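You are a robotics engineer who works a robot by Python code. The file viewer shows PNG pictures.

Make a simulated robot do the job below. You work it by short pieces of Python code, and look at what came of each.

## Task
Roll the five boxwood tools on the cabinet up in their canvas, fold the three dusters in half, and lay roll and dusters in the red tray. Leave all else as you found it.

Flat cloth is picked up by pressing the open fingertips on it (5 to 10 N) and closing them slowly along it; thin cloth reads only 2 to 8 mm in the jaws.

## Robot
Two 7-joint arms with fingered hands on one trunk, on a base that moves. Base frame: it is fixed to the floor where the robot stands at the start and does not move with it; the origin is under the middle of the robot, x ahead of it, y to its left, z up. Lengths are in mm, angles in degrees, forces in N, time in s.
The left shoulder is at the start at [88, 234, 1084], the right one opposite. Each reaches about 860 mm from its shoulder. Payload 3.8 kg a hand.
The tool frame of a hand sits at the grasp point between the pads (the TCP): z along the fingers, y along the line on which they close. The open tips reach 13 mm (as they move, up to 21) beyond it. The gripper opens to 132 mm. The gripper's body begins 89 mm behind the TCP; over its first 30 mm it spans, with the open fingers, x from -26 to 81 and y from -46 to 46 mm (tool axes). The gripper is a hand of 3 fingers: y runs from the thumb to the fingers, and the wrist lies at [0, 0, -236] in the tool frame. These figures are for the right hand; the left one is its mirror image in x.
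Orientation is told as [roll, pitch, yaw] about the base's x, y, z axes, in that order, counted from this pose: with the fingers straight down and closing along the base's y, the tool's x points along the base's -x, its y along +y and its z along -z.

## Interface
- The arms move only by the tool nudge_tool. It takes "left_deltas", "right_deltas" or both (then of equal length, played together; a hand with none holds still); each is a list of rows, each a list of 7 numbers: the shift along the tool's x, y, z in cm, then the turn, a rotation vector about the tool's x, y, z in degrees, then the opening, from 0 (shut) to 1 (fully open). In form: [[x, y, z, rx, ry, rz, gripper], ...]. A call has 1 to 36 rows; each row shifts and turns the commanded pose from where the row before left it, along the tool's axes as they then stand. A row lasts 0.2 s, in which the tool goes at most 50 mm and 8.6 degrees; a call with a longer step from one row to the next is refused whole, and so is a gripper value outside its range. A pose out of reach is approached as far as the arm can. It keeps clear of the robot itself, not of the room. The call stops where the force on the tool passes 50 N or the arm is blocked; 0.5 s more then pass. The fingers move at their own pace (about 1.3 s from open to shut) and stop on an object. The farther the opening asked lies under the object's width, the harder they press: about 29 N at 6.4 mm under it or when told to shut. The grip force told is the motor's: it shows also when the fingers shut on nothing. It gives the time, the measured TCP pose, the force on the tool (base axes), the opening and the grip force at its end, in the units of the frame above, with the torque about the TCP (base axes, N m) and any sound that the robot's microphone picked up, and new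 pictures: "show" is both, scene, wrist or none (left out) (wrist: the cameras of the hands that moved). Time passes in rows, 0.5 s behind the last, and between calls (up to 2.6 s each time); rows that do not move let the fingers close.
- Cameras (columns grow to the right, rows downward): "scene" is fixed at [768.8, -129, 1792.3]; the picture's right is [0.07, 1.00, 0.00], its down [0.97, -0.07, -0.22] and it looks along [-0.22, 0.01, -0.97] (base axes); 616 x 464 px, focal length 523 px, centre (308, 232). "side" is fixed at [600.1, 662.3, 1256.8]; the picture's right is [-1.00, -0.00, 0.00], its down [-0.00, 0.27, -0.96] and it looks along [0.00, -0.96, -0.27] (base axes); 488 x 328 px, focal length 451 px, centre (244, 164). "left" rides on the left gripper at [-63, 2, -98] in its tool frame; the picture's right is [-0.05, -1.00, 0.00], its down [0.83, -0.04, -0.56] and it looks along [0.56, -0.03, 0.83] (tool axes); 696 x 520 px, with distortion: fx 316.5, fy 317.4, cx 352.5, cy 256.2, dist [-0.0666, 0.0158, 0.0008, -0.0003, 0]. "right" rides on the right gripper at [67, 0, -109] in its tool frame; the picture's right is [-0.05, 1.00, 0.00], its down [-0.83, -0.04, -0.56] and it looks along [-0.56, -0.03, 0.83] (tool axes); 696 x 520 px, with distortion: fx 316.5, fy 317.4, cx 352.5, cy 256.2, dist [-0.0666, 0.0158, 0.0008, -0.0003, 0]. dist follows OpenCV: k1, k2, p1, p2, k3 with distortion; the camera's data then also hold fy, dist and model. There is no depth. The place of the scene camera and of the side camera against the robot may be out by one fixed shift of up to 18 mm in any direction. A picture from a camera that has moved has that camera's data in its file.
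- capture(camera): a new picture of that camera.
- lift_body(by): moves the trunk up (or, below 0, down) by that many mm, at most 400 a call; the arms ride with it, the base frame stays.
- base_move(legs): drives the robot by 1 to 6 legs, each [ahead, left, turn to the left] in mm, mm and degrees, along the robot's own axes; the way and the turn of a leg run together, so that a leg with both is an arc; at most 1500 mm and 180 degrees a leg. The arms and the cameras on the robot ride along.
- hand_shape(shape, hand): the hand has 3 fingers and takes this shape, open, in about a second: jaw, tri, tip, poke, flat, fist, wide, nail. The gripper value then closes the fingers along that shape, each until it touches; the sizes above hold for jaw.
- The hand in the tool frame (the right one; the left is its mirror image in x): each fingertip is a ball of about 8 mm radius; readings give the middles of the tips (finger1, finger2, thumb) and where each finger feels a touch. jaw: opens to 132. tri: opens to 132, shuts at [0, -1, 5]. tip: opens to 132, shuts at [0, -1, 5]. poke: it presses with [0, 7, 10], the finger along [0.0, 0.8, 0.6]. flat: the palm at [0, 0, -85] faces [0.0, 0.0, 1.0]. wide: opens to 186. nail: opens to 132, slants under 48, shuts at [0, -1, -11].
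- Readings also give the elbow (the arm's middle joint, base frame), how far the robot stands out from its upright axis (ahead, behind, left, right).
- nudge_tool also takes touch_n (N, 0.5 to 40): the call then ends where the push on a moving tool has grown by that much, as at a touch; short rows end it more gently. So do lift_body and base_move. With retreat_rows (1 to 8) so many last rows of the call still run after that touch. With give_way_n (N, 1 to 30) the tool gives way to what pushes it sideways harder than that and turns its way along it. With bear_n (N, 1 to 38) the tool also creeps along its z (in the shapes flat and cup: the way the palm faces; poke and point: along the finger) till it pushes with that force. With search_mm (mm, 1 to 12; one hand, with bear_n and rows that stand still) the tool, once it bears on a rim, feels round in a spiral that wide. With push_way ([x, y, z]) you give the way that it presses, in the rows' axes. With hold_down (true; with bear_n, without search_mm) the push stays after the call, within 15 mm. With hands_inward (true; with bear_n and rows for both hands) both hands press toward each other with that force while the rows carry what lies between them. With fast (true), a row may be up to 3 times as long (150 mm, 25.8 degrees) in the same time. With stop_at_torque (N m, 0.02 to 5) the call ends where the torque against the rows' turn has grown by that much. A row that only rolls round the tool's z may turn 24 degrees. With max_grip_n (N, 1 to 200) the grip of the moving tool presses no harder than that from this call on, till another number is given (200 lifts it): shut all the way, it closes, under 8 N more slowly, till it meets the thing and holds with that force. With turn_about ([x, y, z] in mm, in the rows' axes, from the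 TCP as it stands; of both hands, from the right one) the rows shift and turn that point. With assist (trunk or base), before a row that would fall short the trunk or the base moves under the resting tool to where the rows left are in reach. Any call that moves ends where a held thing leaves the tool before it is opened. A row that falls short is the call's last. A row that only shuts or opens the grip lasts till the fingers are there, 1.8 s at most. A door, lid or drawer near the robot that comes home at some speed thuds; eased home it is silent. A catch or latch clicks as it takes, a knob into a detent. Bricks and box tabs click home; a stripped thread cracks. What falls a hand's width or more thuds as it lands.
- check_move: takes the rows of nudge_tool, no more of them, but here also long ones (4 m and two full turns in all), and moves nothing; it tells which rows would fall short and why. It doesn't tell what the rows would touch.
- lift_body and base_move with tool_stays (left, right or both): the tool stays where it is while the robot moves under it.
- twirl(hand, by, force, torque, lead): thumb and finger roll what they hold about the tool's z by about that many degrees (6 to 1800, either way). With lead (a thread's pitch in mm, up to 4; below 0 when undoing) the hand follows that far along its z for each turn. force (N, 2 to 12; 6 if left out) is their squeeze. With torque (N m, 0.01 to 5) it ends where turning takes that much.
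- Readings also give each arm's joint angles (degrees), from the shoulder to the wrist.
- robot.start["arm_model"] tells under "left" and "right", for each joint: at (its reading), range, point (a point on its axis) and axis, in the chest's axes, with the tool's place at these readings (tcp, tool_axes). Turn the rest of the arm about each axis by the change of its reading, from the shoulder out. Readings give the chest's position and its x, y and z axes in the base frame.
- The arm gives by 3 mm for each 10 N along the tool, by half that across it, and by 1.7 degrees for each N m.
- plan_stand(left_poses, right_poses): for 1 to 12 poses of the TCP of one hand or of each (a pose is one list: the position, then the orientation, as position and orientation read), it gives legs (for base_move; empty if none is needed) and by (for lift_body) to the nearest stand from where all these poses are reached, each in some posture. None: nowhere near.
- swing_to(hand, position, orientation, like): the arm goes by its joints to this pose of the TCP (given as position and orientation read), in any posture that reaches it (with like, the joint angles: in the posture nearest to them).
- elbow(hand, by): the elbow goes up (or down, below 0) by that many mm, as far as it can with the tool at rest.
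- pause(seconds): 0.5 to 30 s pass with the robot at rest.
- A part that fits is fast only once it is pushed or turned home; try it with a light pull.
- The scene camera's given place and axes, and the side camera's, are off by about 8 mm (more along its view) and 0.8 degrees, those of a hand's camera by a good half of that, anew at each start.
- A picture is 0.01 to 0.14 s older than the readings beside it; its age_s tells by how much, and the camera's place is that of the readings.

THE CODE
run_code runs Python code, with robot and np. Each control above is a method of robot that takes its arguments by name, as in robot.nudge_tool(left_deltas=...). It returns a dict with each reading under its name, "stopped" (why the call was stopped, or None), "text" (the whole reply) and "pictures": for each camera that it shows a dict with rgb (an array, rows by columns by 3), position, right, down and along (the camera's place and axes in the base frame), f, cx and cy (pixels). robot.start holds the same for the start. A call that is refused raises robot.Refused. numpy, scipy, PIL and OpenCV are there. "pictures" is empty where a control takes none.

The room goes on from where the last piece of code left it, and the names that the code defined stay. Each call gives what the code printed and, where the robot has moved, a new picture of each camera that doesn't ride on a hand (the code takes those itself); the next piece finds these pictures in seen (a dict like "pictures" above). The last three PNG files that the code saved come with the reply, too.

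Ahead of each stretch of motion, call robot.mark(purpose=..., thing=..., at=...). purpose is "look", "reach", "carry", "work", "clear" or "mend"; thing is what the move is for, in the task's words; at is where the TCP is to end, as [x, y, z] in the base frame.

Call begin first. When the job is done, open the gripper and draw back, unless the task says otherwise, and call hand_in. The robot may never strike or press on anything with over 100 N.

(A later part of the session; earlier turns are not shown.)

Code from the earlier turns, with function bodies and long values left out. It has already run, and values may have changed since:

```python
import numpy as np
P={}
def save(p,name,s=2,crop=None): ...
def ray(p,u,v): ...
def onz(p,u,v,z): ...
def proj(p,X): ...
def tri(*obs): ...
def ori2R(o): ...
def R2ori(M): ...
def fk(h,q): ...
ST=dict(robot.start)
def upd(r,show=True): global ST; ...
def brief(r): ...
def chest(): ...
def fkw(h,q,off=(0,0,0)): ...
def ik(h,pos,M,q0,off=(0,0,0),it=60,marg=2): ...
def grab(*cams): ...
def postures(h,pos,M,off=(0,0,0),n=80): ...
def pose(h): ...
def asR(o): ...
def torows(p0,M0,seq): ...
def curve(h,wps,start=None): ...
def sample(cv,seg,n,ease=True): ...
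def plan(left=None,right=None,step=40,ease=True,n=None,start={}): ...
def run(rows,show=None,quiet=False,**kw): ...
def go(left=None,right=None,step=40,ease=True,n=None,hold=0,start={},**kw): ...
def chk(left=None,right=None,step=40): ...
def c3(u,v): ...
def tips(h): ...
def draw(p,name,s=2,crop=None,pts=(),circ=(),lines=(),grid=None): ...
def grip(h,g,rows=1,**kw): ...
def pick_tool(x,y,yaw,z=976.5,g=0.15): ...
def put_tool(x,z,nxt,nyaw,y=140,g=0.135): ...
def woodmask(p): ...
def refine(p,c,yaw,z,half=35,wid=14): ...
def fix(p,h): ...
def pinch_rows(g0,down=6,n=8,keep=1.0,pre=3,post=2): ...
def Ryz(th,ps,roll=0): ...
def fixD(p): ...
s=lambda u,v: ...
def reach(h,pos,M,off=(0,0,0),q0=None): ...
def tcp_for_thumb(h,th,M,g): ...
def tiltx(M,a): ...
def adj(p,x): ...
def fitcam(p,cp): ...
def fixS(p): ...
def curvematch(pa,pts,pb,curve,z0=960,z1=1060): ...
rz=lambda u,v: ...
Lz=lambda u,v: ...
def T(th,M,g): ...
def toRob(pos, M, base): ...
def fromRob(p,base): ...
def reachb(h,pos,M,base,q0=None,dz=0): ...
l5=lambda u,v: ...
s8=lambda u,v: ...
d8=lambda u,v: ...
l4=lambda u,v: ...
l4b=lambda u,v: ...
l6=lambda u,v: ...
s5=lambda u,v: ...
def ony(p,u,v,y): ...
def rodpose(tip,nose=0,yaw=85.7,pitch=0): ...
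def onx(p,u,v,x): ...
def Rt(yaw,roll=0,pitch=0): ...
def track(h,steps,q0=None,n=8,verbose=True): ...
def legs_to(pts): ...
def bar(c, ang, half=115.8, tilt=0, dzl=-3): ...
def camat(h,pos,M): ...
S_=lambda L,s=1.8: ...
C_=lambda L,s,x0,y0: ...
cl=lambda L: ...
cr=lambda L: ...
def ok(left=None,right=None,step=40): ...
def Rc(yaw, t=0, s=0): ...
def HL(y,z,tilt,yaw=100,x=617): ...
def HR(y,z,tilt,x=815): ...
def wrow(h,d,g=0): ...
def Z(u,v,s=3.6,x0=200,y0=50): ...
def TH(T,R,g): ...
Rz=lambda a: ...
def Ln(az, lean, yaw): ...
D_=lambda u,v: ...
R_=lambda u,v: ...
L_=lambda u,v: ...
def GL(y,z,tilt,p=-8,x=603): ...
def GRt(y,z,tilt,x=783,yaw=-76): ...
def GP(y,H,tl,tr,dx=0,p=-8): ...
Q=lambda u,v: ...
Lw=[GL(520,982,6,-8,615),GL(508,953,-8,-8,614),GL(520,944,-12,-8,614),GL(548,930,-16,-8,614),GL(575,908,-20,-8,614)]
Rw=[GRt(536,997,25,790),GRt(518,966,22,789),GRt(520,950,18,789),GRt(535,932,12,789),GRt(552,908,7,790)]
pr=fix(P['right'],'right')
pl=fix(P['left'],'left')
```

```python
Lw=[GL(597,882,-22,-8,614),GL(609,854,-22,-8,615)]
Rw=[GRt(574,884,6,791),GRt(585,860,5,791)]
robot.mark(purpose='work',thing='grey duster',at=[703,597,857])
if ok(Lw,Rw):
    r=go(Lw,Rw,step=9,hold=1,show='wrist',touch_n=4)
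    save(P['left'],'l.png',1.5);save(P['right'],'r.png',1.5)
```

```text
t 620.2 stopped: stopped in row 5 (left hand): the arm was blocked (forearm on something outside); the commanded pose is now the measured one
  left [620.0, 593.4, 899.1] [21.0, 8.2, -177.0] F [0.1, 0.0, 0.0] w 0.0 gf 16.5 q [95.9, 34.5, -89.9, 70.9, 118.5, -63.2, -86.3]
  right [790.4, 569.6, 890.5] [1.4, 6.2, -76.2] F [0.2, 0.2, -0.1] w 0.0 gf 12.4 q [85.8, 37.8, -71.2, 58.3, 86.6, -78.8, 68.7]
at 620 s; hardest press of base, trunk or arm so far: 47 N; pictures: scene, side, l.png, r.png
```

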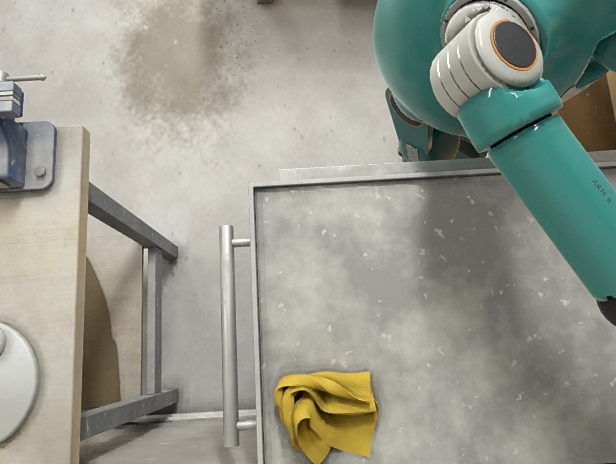

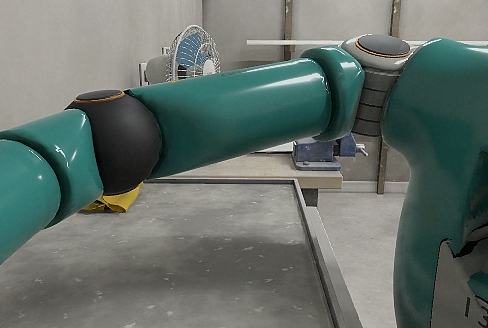

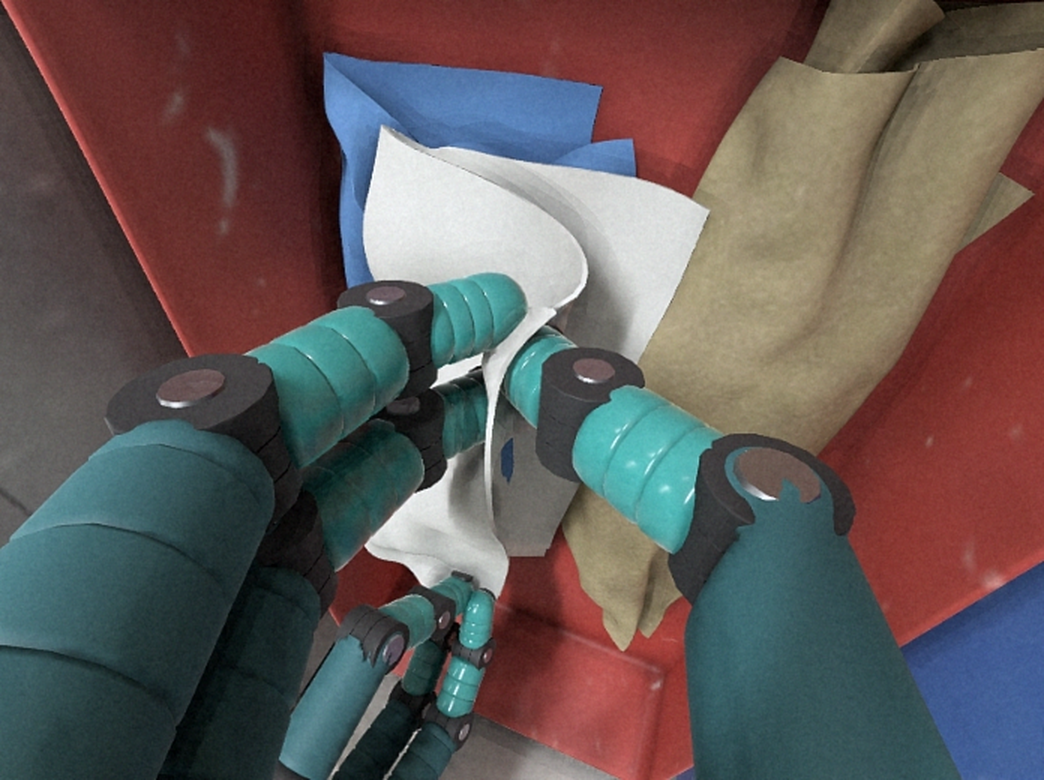

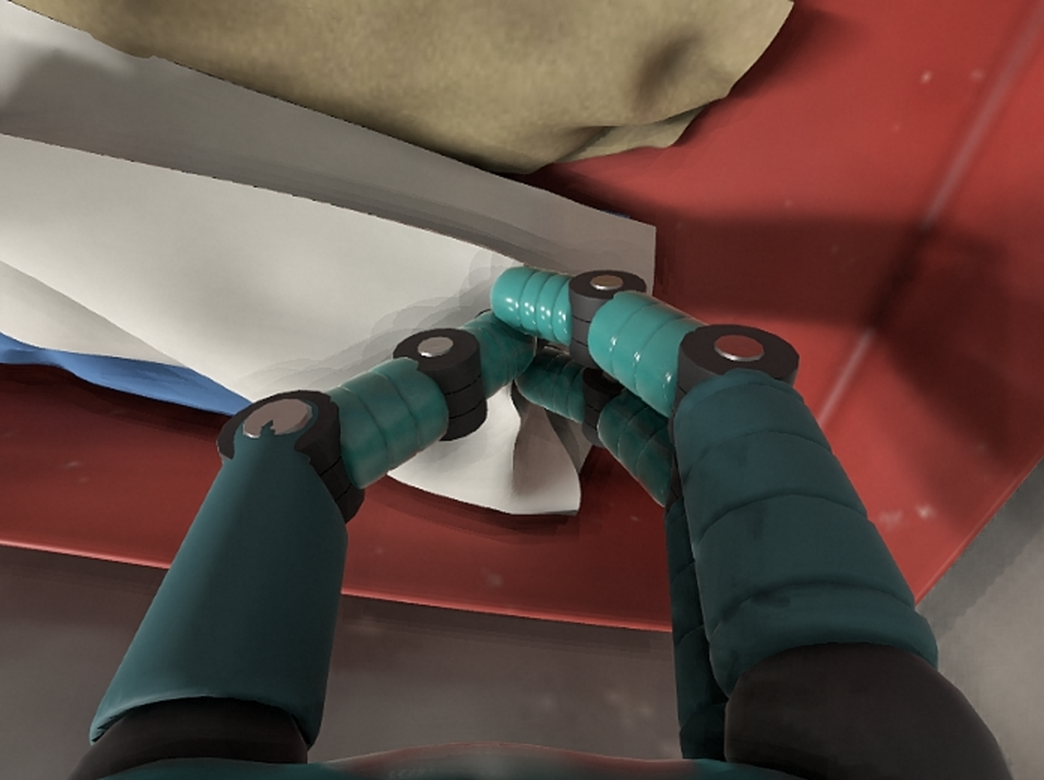

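```python
print(ST['left_elbow'],ST['left_joint angles'])
def forearm(pos,R,q0=None):
    q,e=ik('left',pos,R,q0 if q0 is not None else ST['left_joint angles'],(0,0,0),it=100)
    J=fkw('left',q,(0,0,0))[2];el=np.array(J[3]);wr=np.array(pos)-236*R[:,2]
    S=np.linspace(el,wr,30)
    d=np.sqrt(np.maximum(S[:,0]-582,0)**2+np.maximum(725-S[:,1],0)**2+np.maximum(np.abs(S[:,2]-1109)-9,0)**2)
    return el.round(),wr.round(),d.min().round(),S[d.argmin()].round()
print('now',forearm(*pose('left')))
print('blue end',forearm([600,591.5,837],Rt(88,0),[99.6,30.7,-92.8,81.7,96.9,-71.7,-157.0]))
for t in (-10,0,5,10):
    print(t,forearm(*GL(608,855,t,-8,615)[:2]))
```

```text
[295.1, 697.0, 1193.9] [95.9, 34.5, -89.9, 70.9, 118.5, -63.2, -86.3]
now (array([ 296.,  697., 1194.]), array([ 584.,  676., 1117.]), np.float64(47.0), array([ 534.,  680., 1130.]))
blue end (array([ 330.,  668., 1177.]), array([ 600.,  592., 1073.]), np.float64(81.0), array([ 358.,  660., 1166.]))
-10 (array([ 307.,  689., 1195.]), array([ 582.,  649., 1085.]), np.float64(61.0), array([ 449.,  668., 1138.]))
0 (array([ 321.,  675., 1220.]), array([ 582.,  608., 1089.]), np.float64(91.0), array([ 438.,  645., 1161.]))
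5 (array([ 331.,  665., 1230.]), array([ 582.,  588., 1088.]), np.float64(106.0), array([ 443.,  630., 1166.]))
10 (array([ 340.,  654., 1239.]), array([ 582.,  567., 1085.]), np.float64(121.0), array([ 440.,  618., 1175.]))
at 620 s; hardest press of base, trunk or arm so far: 47 N; pictures: none, as the robot has not moved
```

```python
Lw=[GL(596,897,-8,-8,617),GL(604,878,1,-8,615),GL(611,853,3,-8,615)]
Rw=[GRt(573,886,6,791),GRt(580,875,5,791),GRt(586,860,5,791)]
robot.mark(purpose='work',thing='grey duster',at=[703,598,857])
if ok(Lw,Rw):
    r=go(Lw,Rw,step=9,hold=1,show='wrist',touch_n=4)
    save(P['left'],'l.png',1.5);save(P['right'],'r.png',1.5)
```

```text
t 624.6 stopped: None
  left [615.0, 611.1, 853.1] [-2.8, 8.0, 179.5] F [-0.2, -0.5, -0.1] w 0.0 gf 15.9 q [102.9, 29.3, -103.9, 79.8, 96.8, -56.0, -65.0]
  right [790.7, 585.4, 858.0] [0.8, 4.8, -75.7] F [-0.4, 0.0, 0.1] w 0.0 gf 12.0 q [85.1, 30.3, -71.8, 46.4, 85.9, -77.6, 63.2]
at 625 s; hardest press of base, trunk or arm so far: 47 N; pictures: scene, side, l.png, r.png
```

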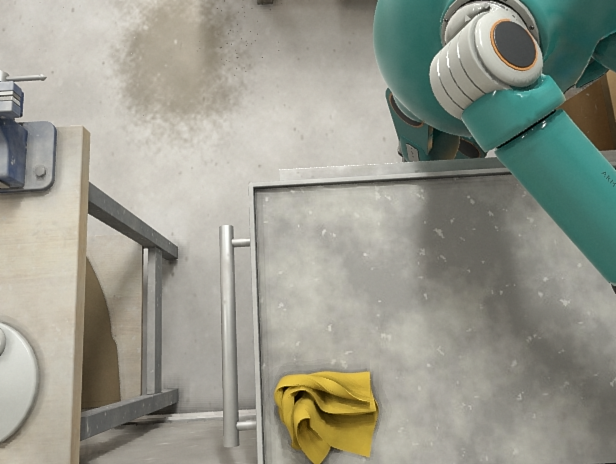

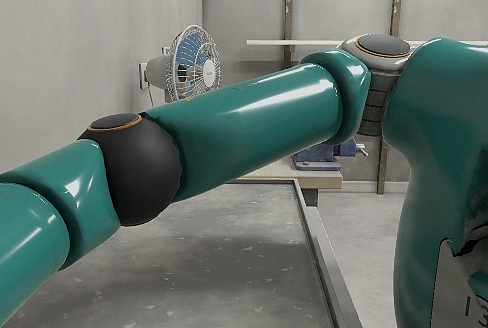

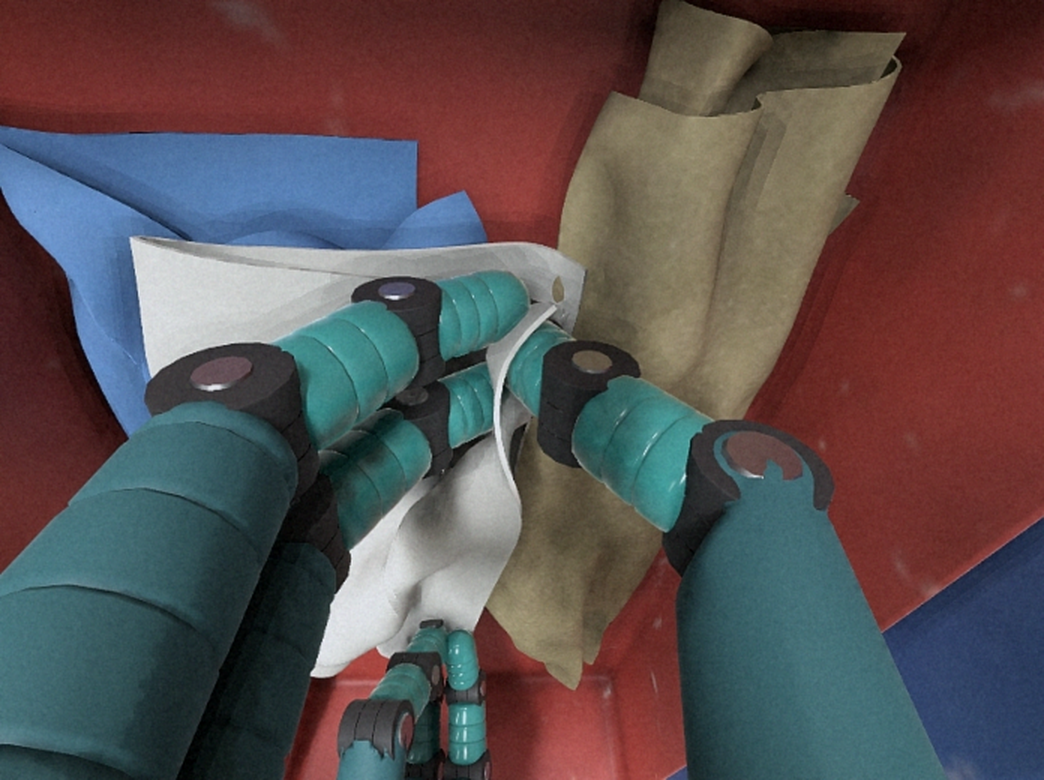

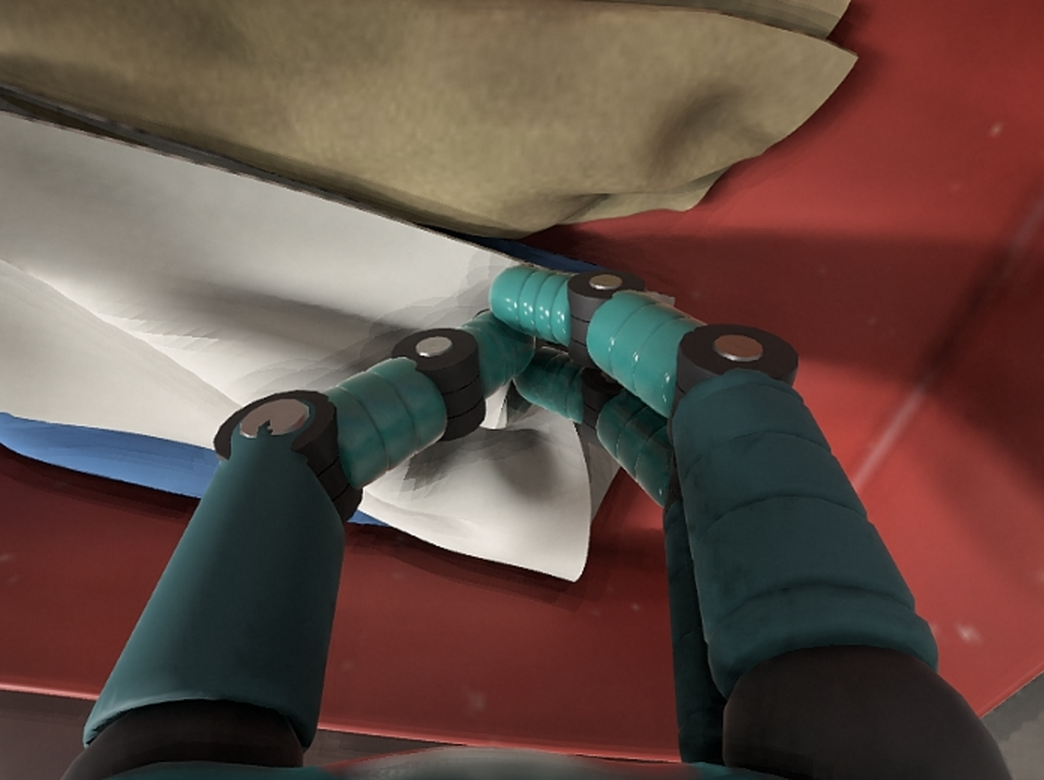

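```python
robot.mark(purpose='clear',thing='grey duster',at=[800,585,905])
def og(w,g): return (w[0],w[1],g)
Lw=[og(GL(613,858,3,-8,615),0.1),og(GL(615,868,3,-8,613),0.22),og(GL(615,885,4,-8,607),0.28),og(GL(608,910,5,-8,602),0.32)]
Rw=[og(GRt(586,862,5,792),0.1),og(GRt(586,868,5,794),0.22),og(GRt(586,883,5,797),0.28),og(GRt(585,908,5,800),0.32)]
if ok(Lw,Rw):
    r=go(Lw,Rw,n=13,show='wrist')
    save(P['left'],'l.png',1.5); save(P['right'],'r.png',1.5)
```

```text
t 627.5 stopped: None
  left [601.8, 607.8, 910.3] [-5.0, 8.2, 179.2] F [-0.3, -0.2, -0.2] w 40.9 gf 0.0 q [109.5, 34.0, -103.0, 87.9, 97.5, -59.5, -61.0]
  right [799.9, 585.8, 907.9] [1.3, 4.7, -76.2] F [0.0, -0.2, 0.1] w 39.3 gf 0.1 q [88.8, 32.7, -70.0, 47.8, 86.4, -82.2, 63.7]
at 628 s; hardest press of base, trunk or arm so far: 47 N; pictures: scene, side, l.png, r.png
```

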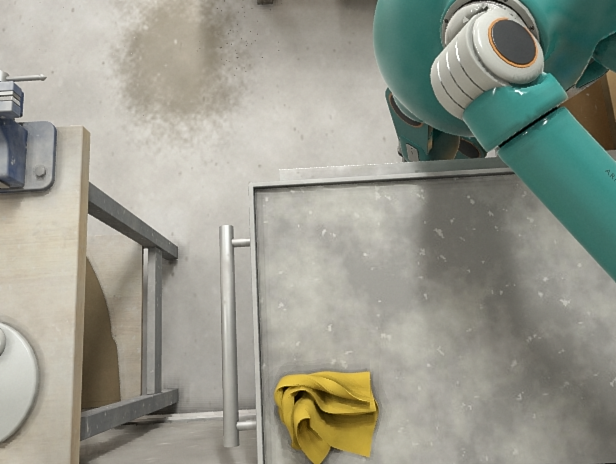

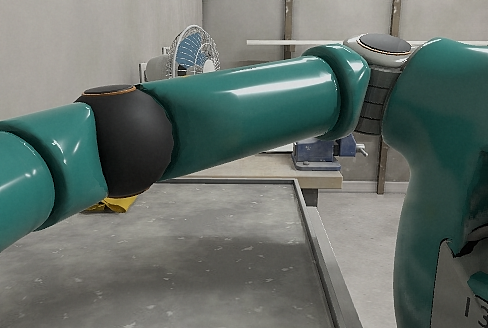

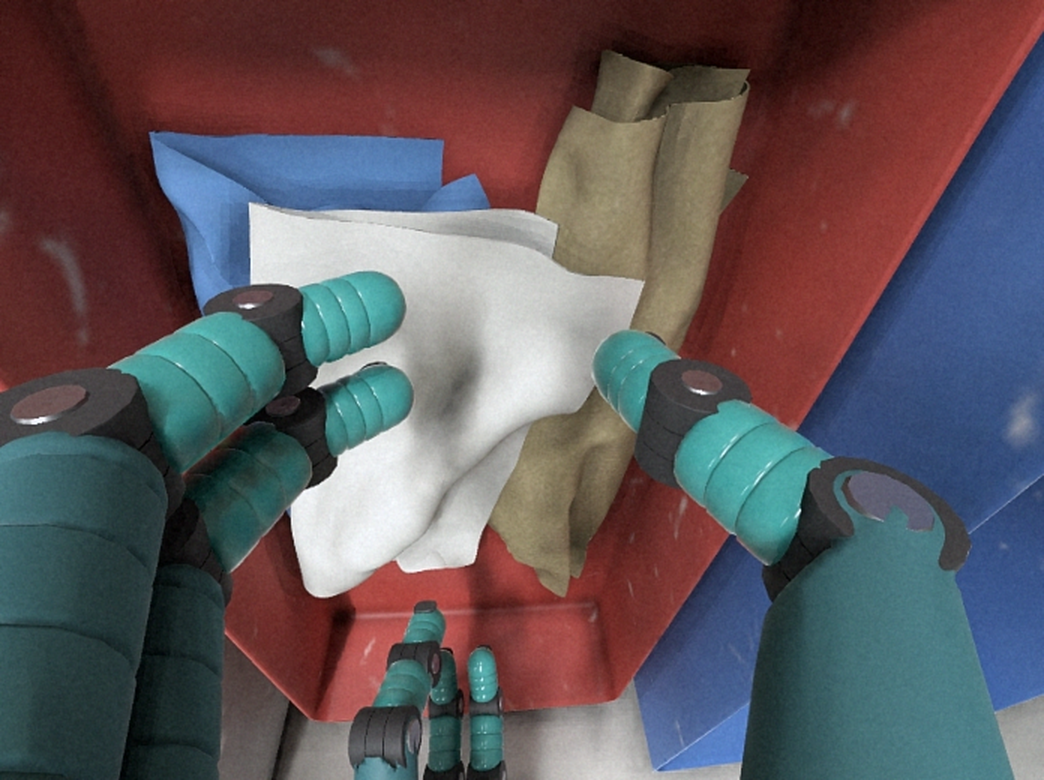

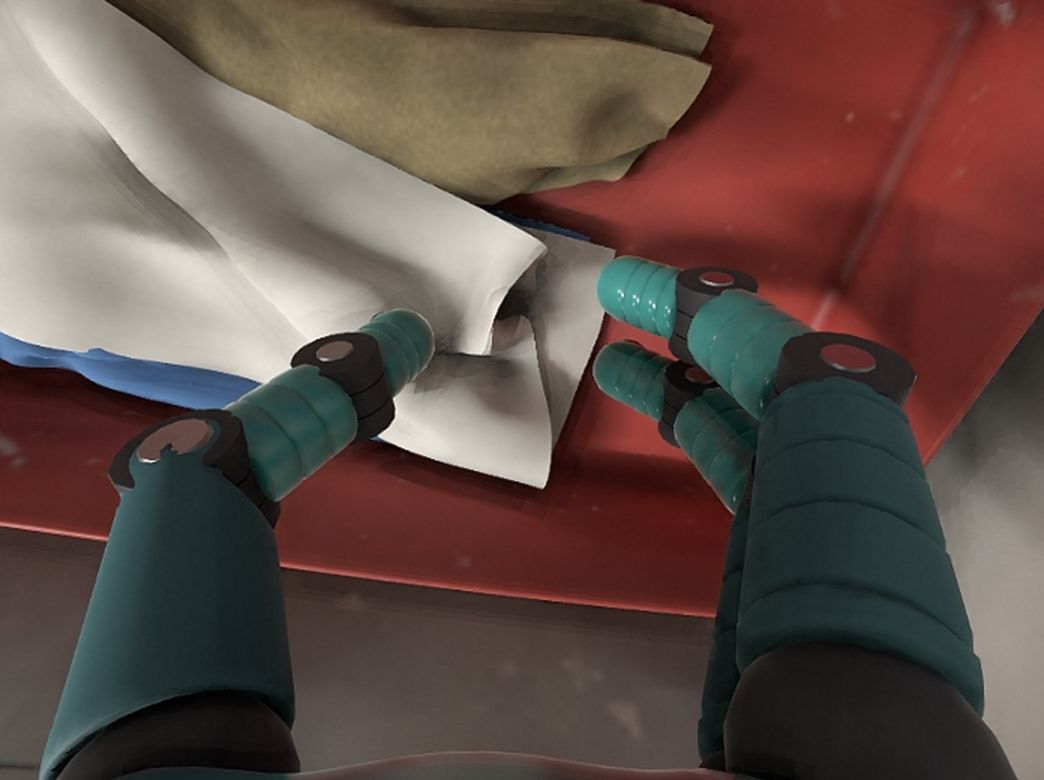

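```python
pr=fix(P['right'],'right');pl=fix(P['left'],'left')
print('A top',onz(pl,*Q(644,281),855).round(),onz(pl,*Q(644,281),865).round(),'C',onz(pl,*Q(557,224),838).round(),'crease L',onz(pl,*Q(249,203),842).round())
print('B top',onz(pr,*Q(547,249),845).round(),'D',onz(pr,*Q(615,250),836).round(),'crease R',onz(pr,*Q(545,488),850).round(),onz(pr,*Q(492,354),850).round())
for uv in [(120,2),(220,80),(350,145),(480,208)]: print(onz(pr,*Q(*uv),855).round())
save(P['left'],'l.png',3.4,(140,110,460,410));save(P['right'],'r.png',4.5,(230,120,450,340))
```

```text
A top [609. 658. 855.] [604. 654. 865.] C [598. 630. 838.] crease L [590. 533. 842.]
B top [809. 597. 845.] D [835. 599. 836.] crease R [829. 495. 850.] [796. 556. 850.]
[681. 645. 855.]
[706. 630. 855.]
[743. 619. 855.]
[785. 608. 855.]
at 628 s; hardest press of base, trunk or arm so far: 47 N; pictures: l.png, r.png
```

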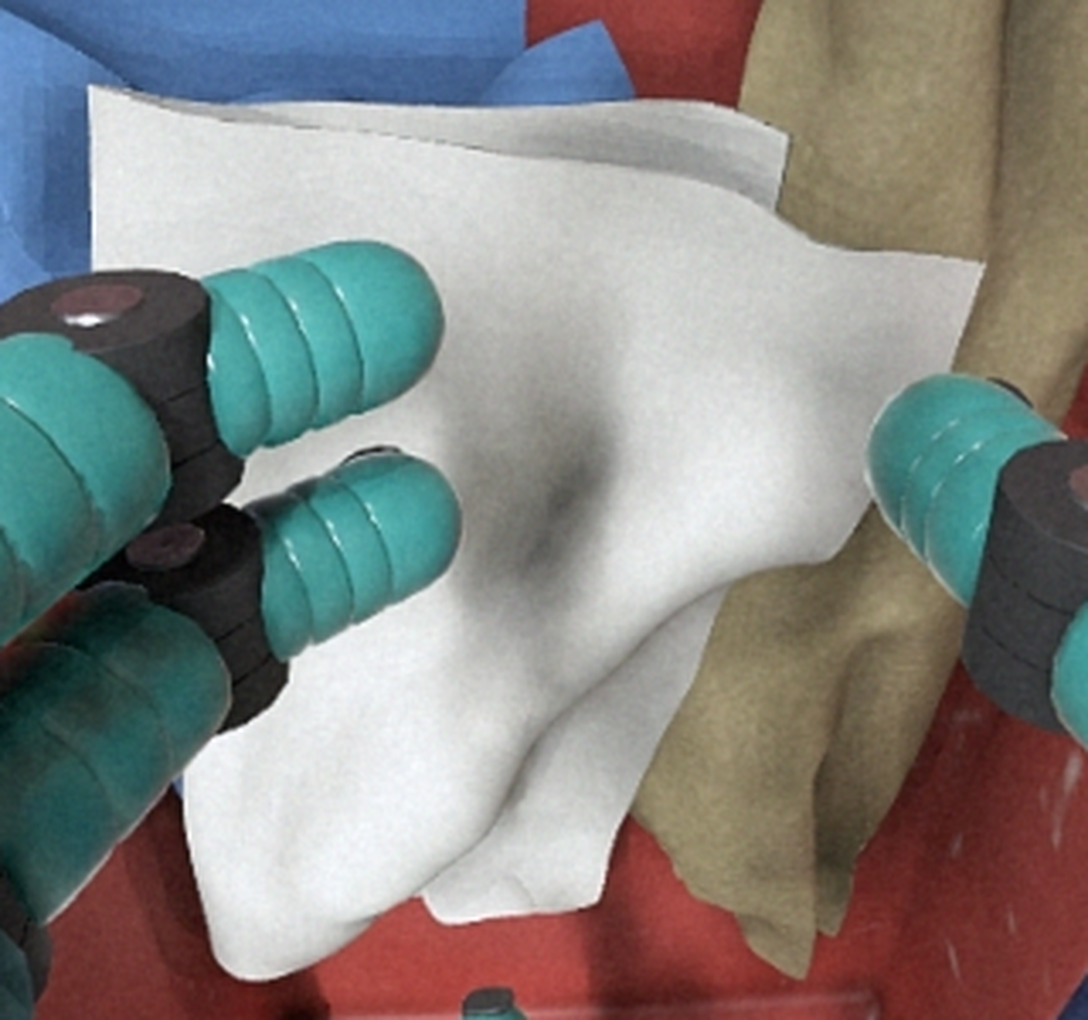

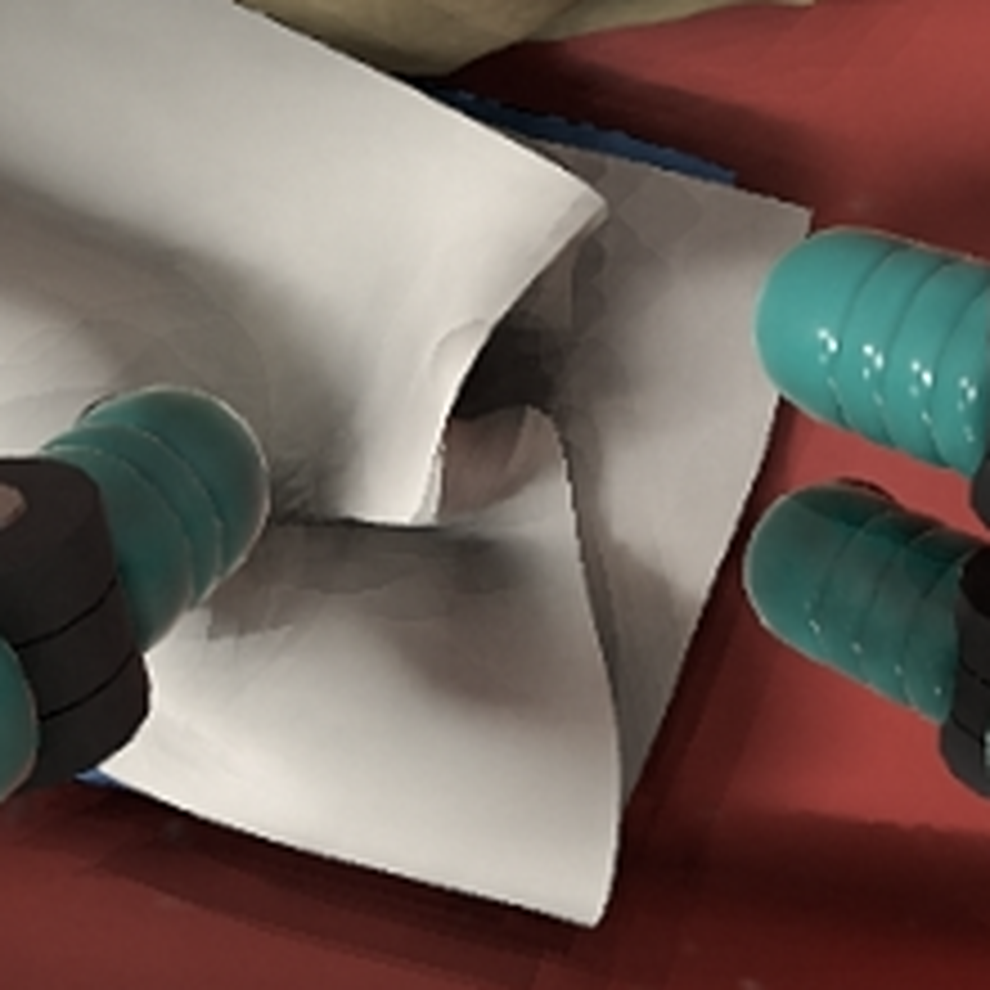

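```python
robot.mark(purpose='work',thing='grey duster',at=[617,645,868])
w1=GL(643,884,11,-4,618)
print(forearm(*w1[:2]))
Lw=[og(GL(630,900,9,-6,612),0.1),w1]
if ok(Lw,None):
    r=go(Lw,None,n=6,hold=1,quiet=True,max_grip_n=4)
    r=go([GL(645,852,11,-4,618)],None,n=8,ease=False,touch_n=1.5,show='wrist');print(tips('left'))
    grab('right')
    save(P['left'],'l.png',1.5); save(P['right'],'r.png',1.5)
```

```text
(array([ 337.,  658., 1241.]), array([ 602.,  598., 1115.]), np.float64(114.0), array([ 492.,  623., 1167.]))
t 631.3 stopped: None
  left [618.2, 645.4, 852.5] [-11.2, 3.6, 179.2] F [0.1, 0.1, 0.0] w 0.0 gf 4.0 q [104.8, 25.0, -107.3, 73.2, 95.4, -61.4, -66.0]
  right [799.9, 585.7, 907.5] [1.3, 4.6, -76.2] F [0.1, -0.1, 0.1] w 39.3 gf 0.1 q [88.8, 32.7, -70.0, 47.9, 86.4, -82.3, 63.8]
[[606.84062386 643.19431088 846.21115995]
 [630.88354272 642.34863587 847.72538788]
 [618.36656797 652.15909705 849.76013464]]
at 631 s; hardest press of base, trunk or arm so far: 47 N; pictures: scene, side, l.png, r.png
```

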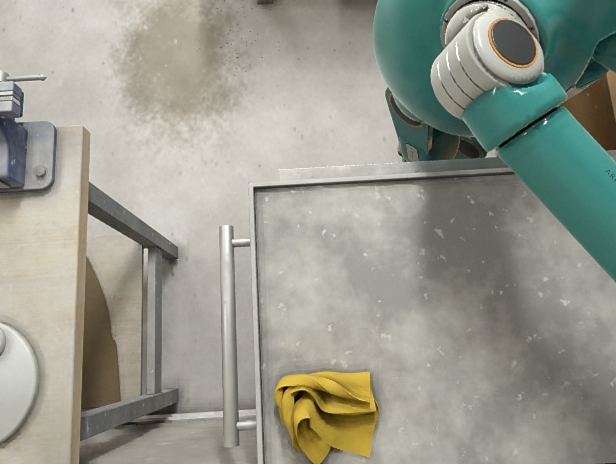

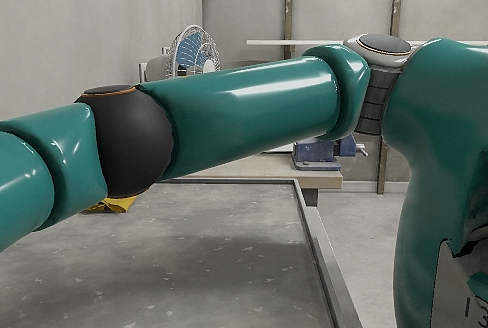

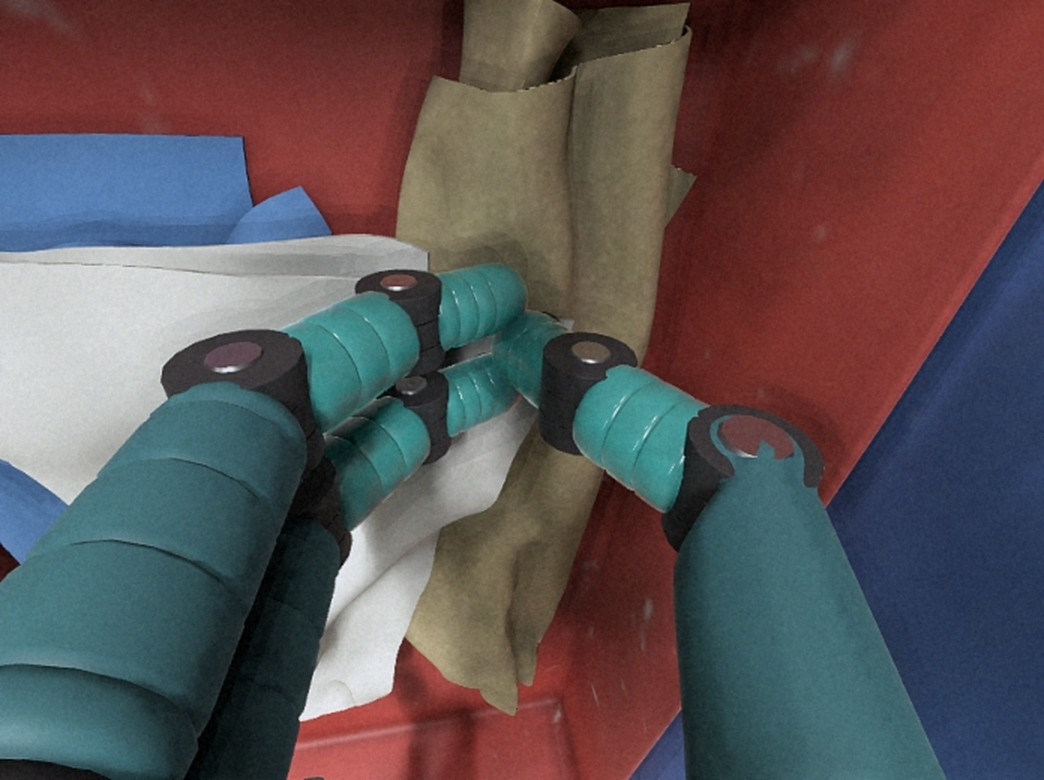

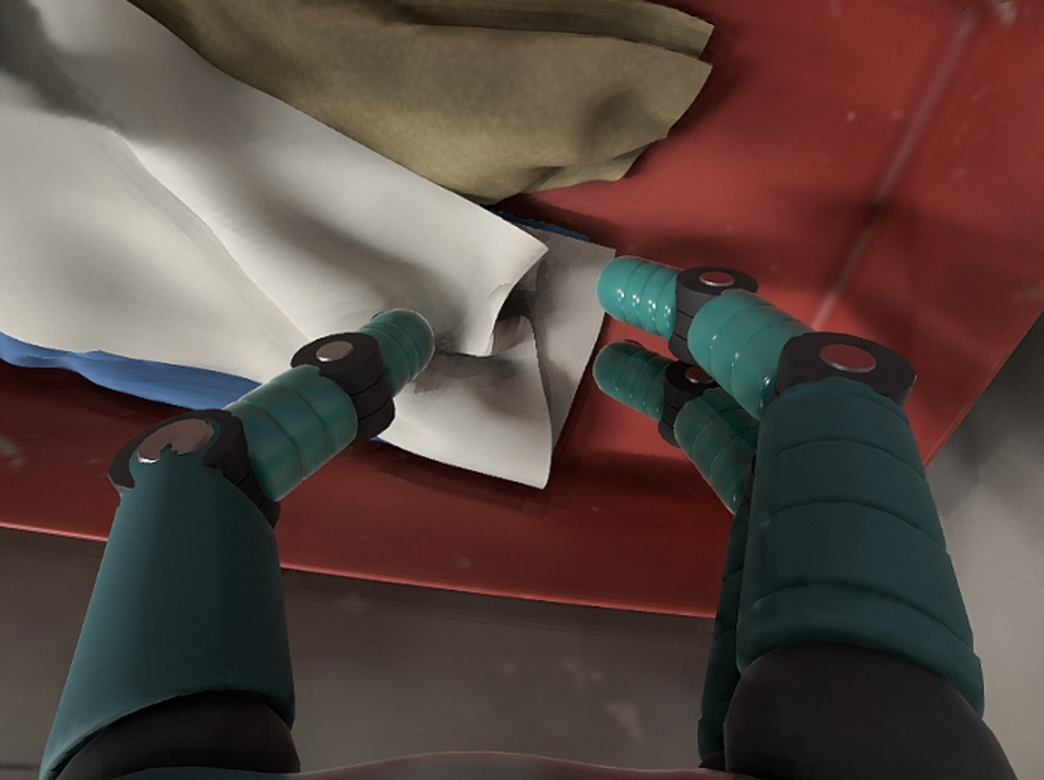

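```python
r=go([GL(644,853,9,0,628),GL(644,838,9,0,629)],None,n=8,ease=False,touch_n=1.5,show='wrist');print(tips('left'))
save(P['left'],'l.png',1.5)
```

```text
t 635.5 stopped: stopped in row 8 (left hand): the force on the tool changed by as much as was asked; the commanded pose now lies on the row's line, as far along as the tool got
  left [628.8, 643.1, 849.9] [-9.2, 0.4, 179.7] F [-0.3, 0.0, 0.8] w 0.0 gf 4.1 q [103.0, 21.0, -104.9, 63.9, 99.5, -66.2, -72.6]
  right [799.8, 585.6, 907.3] [1.3, 4.6, -76.2] F [-0.1, -0.2, 0.2] w 39.3 gf 0.1 q [88.8, 32.7, -70.0, 47.9, 86.4, -82.3, 63.8]
[[617.12530962 640.60423668 844.33917542]
 [640.13250112 642.27662818 844.68881231]
 [628.75563774 649.76137956 846.92610452]]
at 636 s; hardest press of base, trunk or arm so far: 47 N; pictures: scene, side, l.png
```

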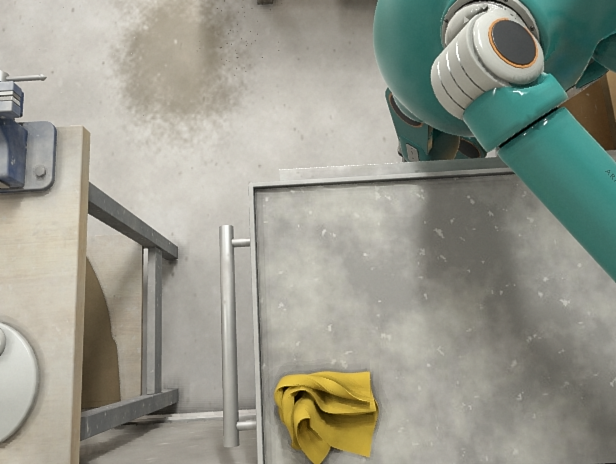

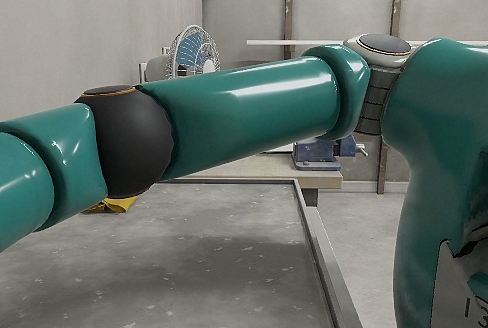

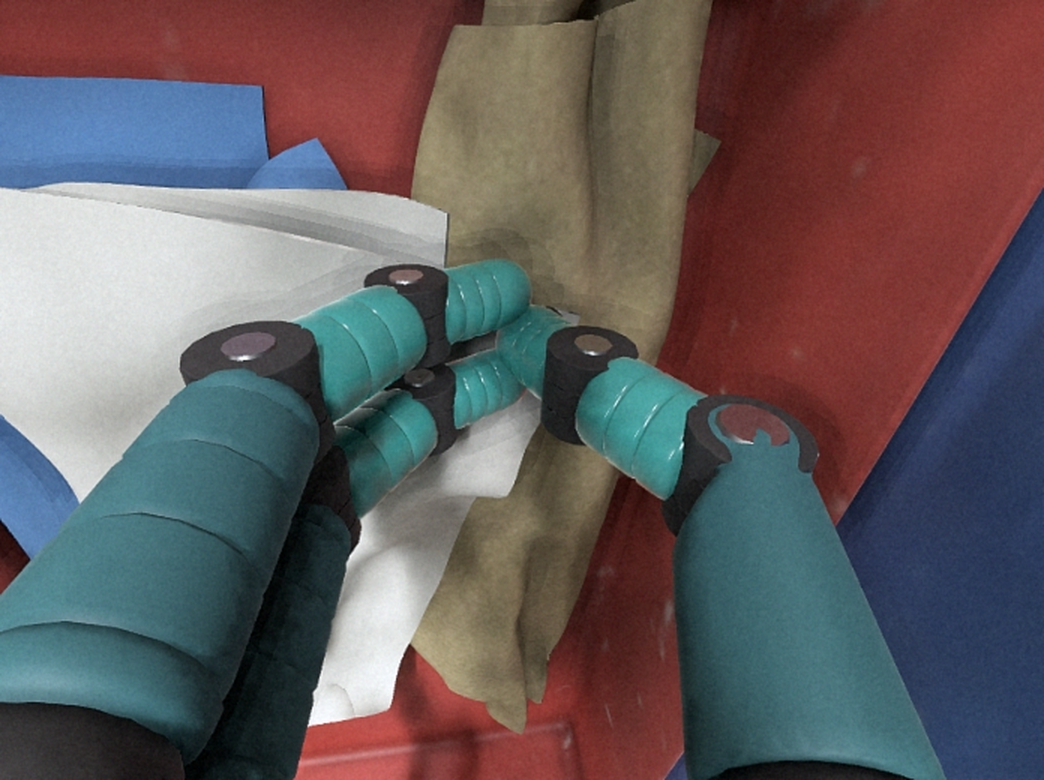

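```python
robot.mark(purpose='work',thing='grey duster',at=[605,617,852])
r=go([GL(630,850.5,9,0,616),GL(616,851,9,0,604)],None,n=8,show='wrist')
save(P['left'],'l0.png',1.5)
robot.mark(purpose='clear',thing='grey duster',at=[604,610,915])
r=go([og(GL(616,870,9,0,604),0.0),og(GL(605,915,7,-4,604),0.3)],None,n=6,show='wrist')
grab('right')
save(P['left'],'l.png',1.5); save(P['right'],'r.png',1.5)
```

```text
t 637.5 stopped: None
  left [604.5, 616.7, 851.6] [-8.8, -0.2, -179.8] F [-0.1, 0.3, 0.1] w 0.0 gf 4.7 q [104.4, 24.0, -105.1, 74.5, 97.6, -65.6, -64.5]
  right [800.0, 585.7, 907.6] [1.3, 4.6, -76.2] F [0.0, 0.0, -0.1] w 39.3 gf 0.2 q [88.8, 32.7, -70.0, 47.9, 86.4, -82.3, 63.8]
t 639.2 stopped: None
  left [603.6, 604.7, 914.9] [-7.1, 3.6, 179.4] F [0.0, 0.0, 0.2] w 38.2 gf 0.0 q [110.0, 30.4, -101.9, 83.4, 99.4, -66.1, -62.5]
  right [800.0, 585.7, 907.4] [1.3, 4.6, -76.2] F [-0.1, -0.2, -0.1] w 39.3 gf 0.1 q [88.9, 32.8, -70.0, 48.0, 86.4, -82.3, 63.8]
at 639 s; hardest press of base, trunk or arm so far: 47 N; pictures: scene, side, l0.png, l.png, r.png
```

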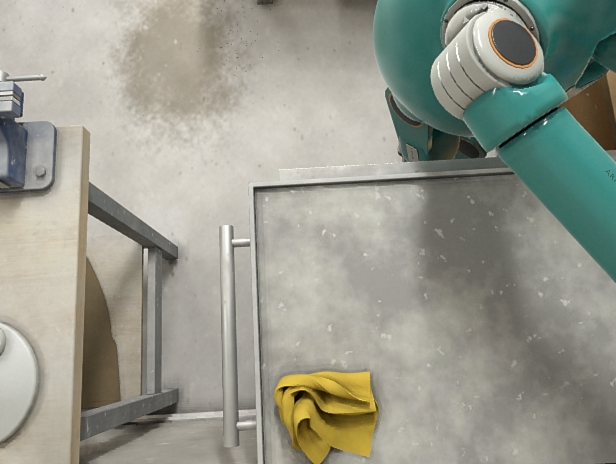

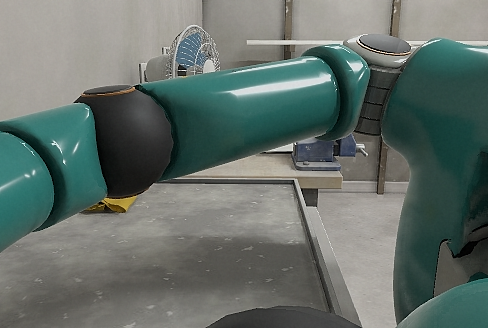

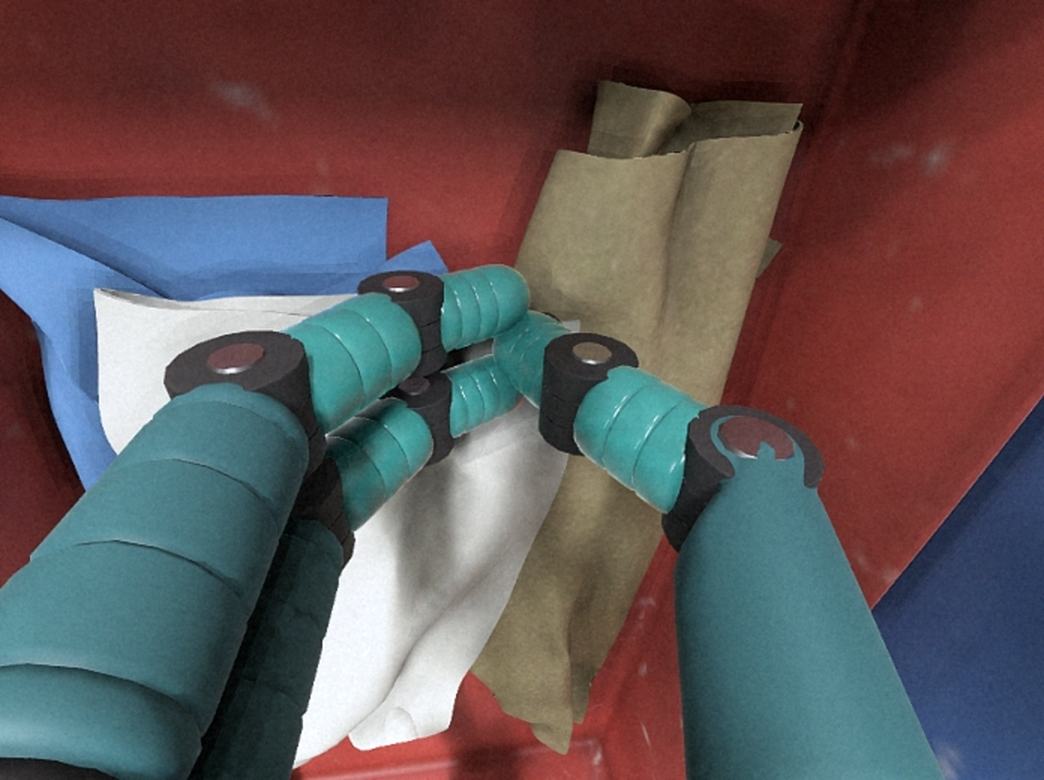

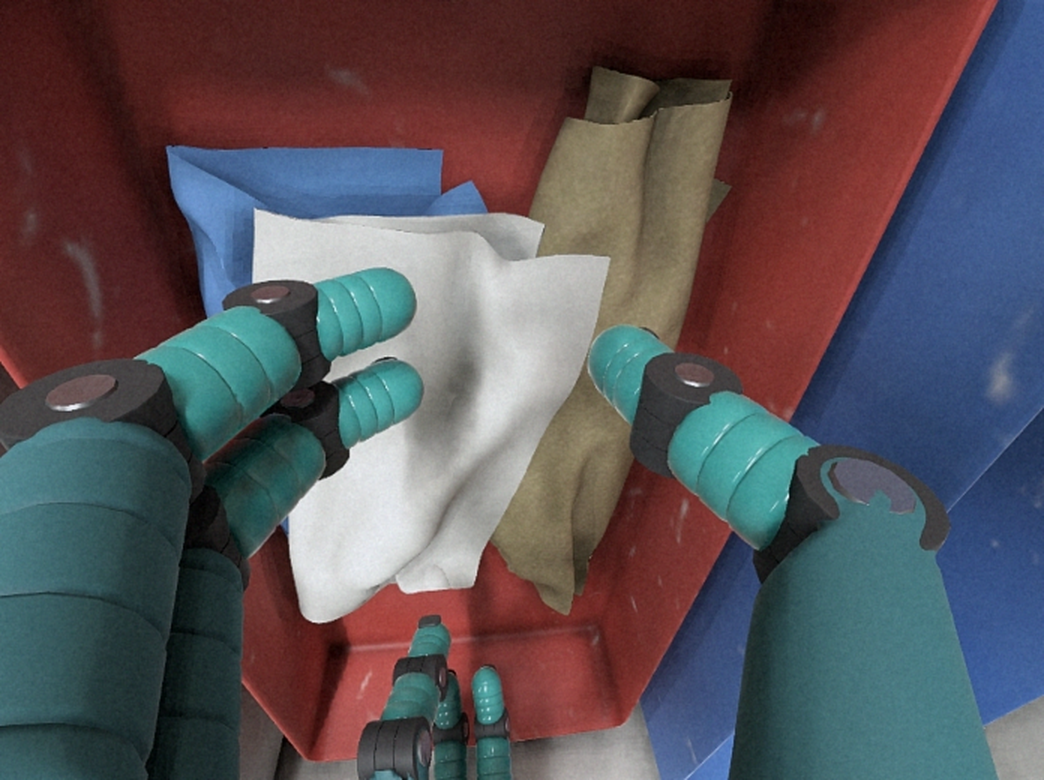

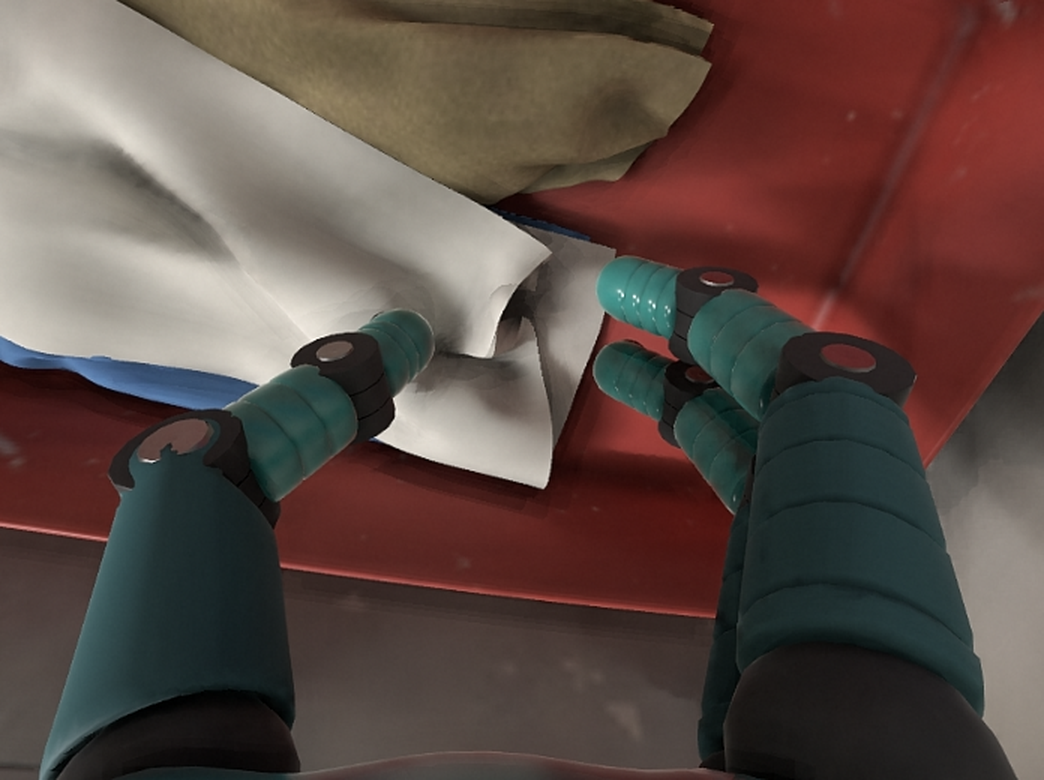

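```python
pl=fix(P['left'],'left')
print('A',onz(pl,*Q(609,257),842).round(),'C',onz(pl,*Q(545,224),836).round(),'crease',onz(pl,*Q(254,208),840).round())
robot.mark(purpose='work',thing='grey duster',at=[622,545,855])
r=go([og(GL(588,895,4,-2,615),0.08),GL(573,874,0,0,623)],None,n=6,hold=1,quiet=True)
r=go([GL(572,844,0,0,623)],None,n=8,ease=False,touch_n=1.0,show='wrist');print(tips('left'))
save(P['left'],'l.png',1.5)
```

```text
A [607. 650. 842.] C [597. 626. 836.] crease [590. 530. 840.]
t 643.4 stopped: stopped in row 8 (left hand): the force on the tool changed by as much as was asked; the commanded pose now lies on the row's line, as far along as the tool got
  left [623.4, 571.6, 844.4] [0.0, 0.2, -179.9] F [0.5, 0.3, 0.4] w 0.0 gf 4.3 q [101.6, 20.7, -100.9, 69.2, 103.6, -65.3, -69.3]
  right [799.9, 585.7, 907.4] [1.3, 4.6, -76.2] F [0.0, -0.1, 0.0] w 39.3 gf 0.2 q [88.8, 32.7, -70.0, 47.9, 86.4, -82.3, 63.8]
[[611.72068393 567.57960963 840.45918314]
 [635.6236435  568.82133004 839.04261885]
 [623.80296397 576.90071138 840.90141758]]
at 643 s; hardest press of base, trunk or arm so far: 47 N; pictures: scene, side, l.png
```

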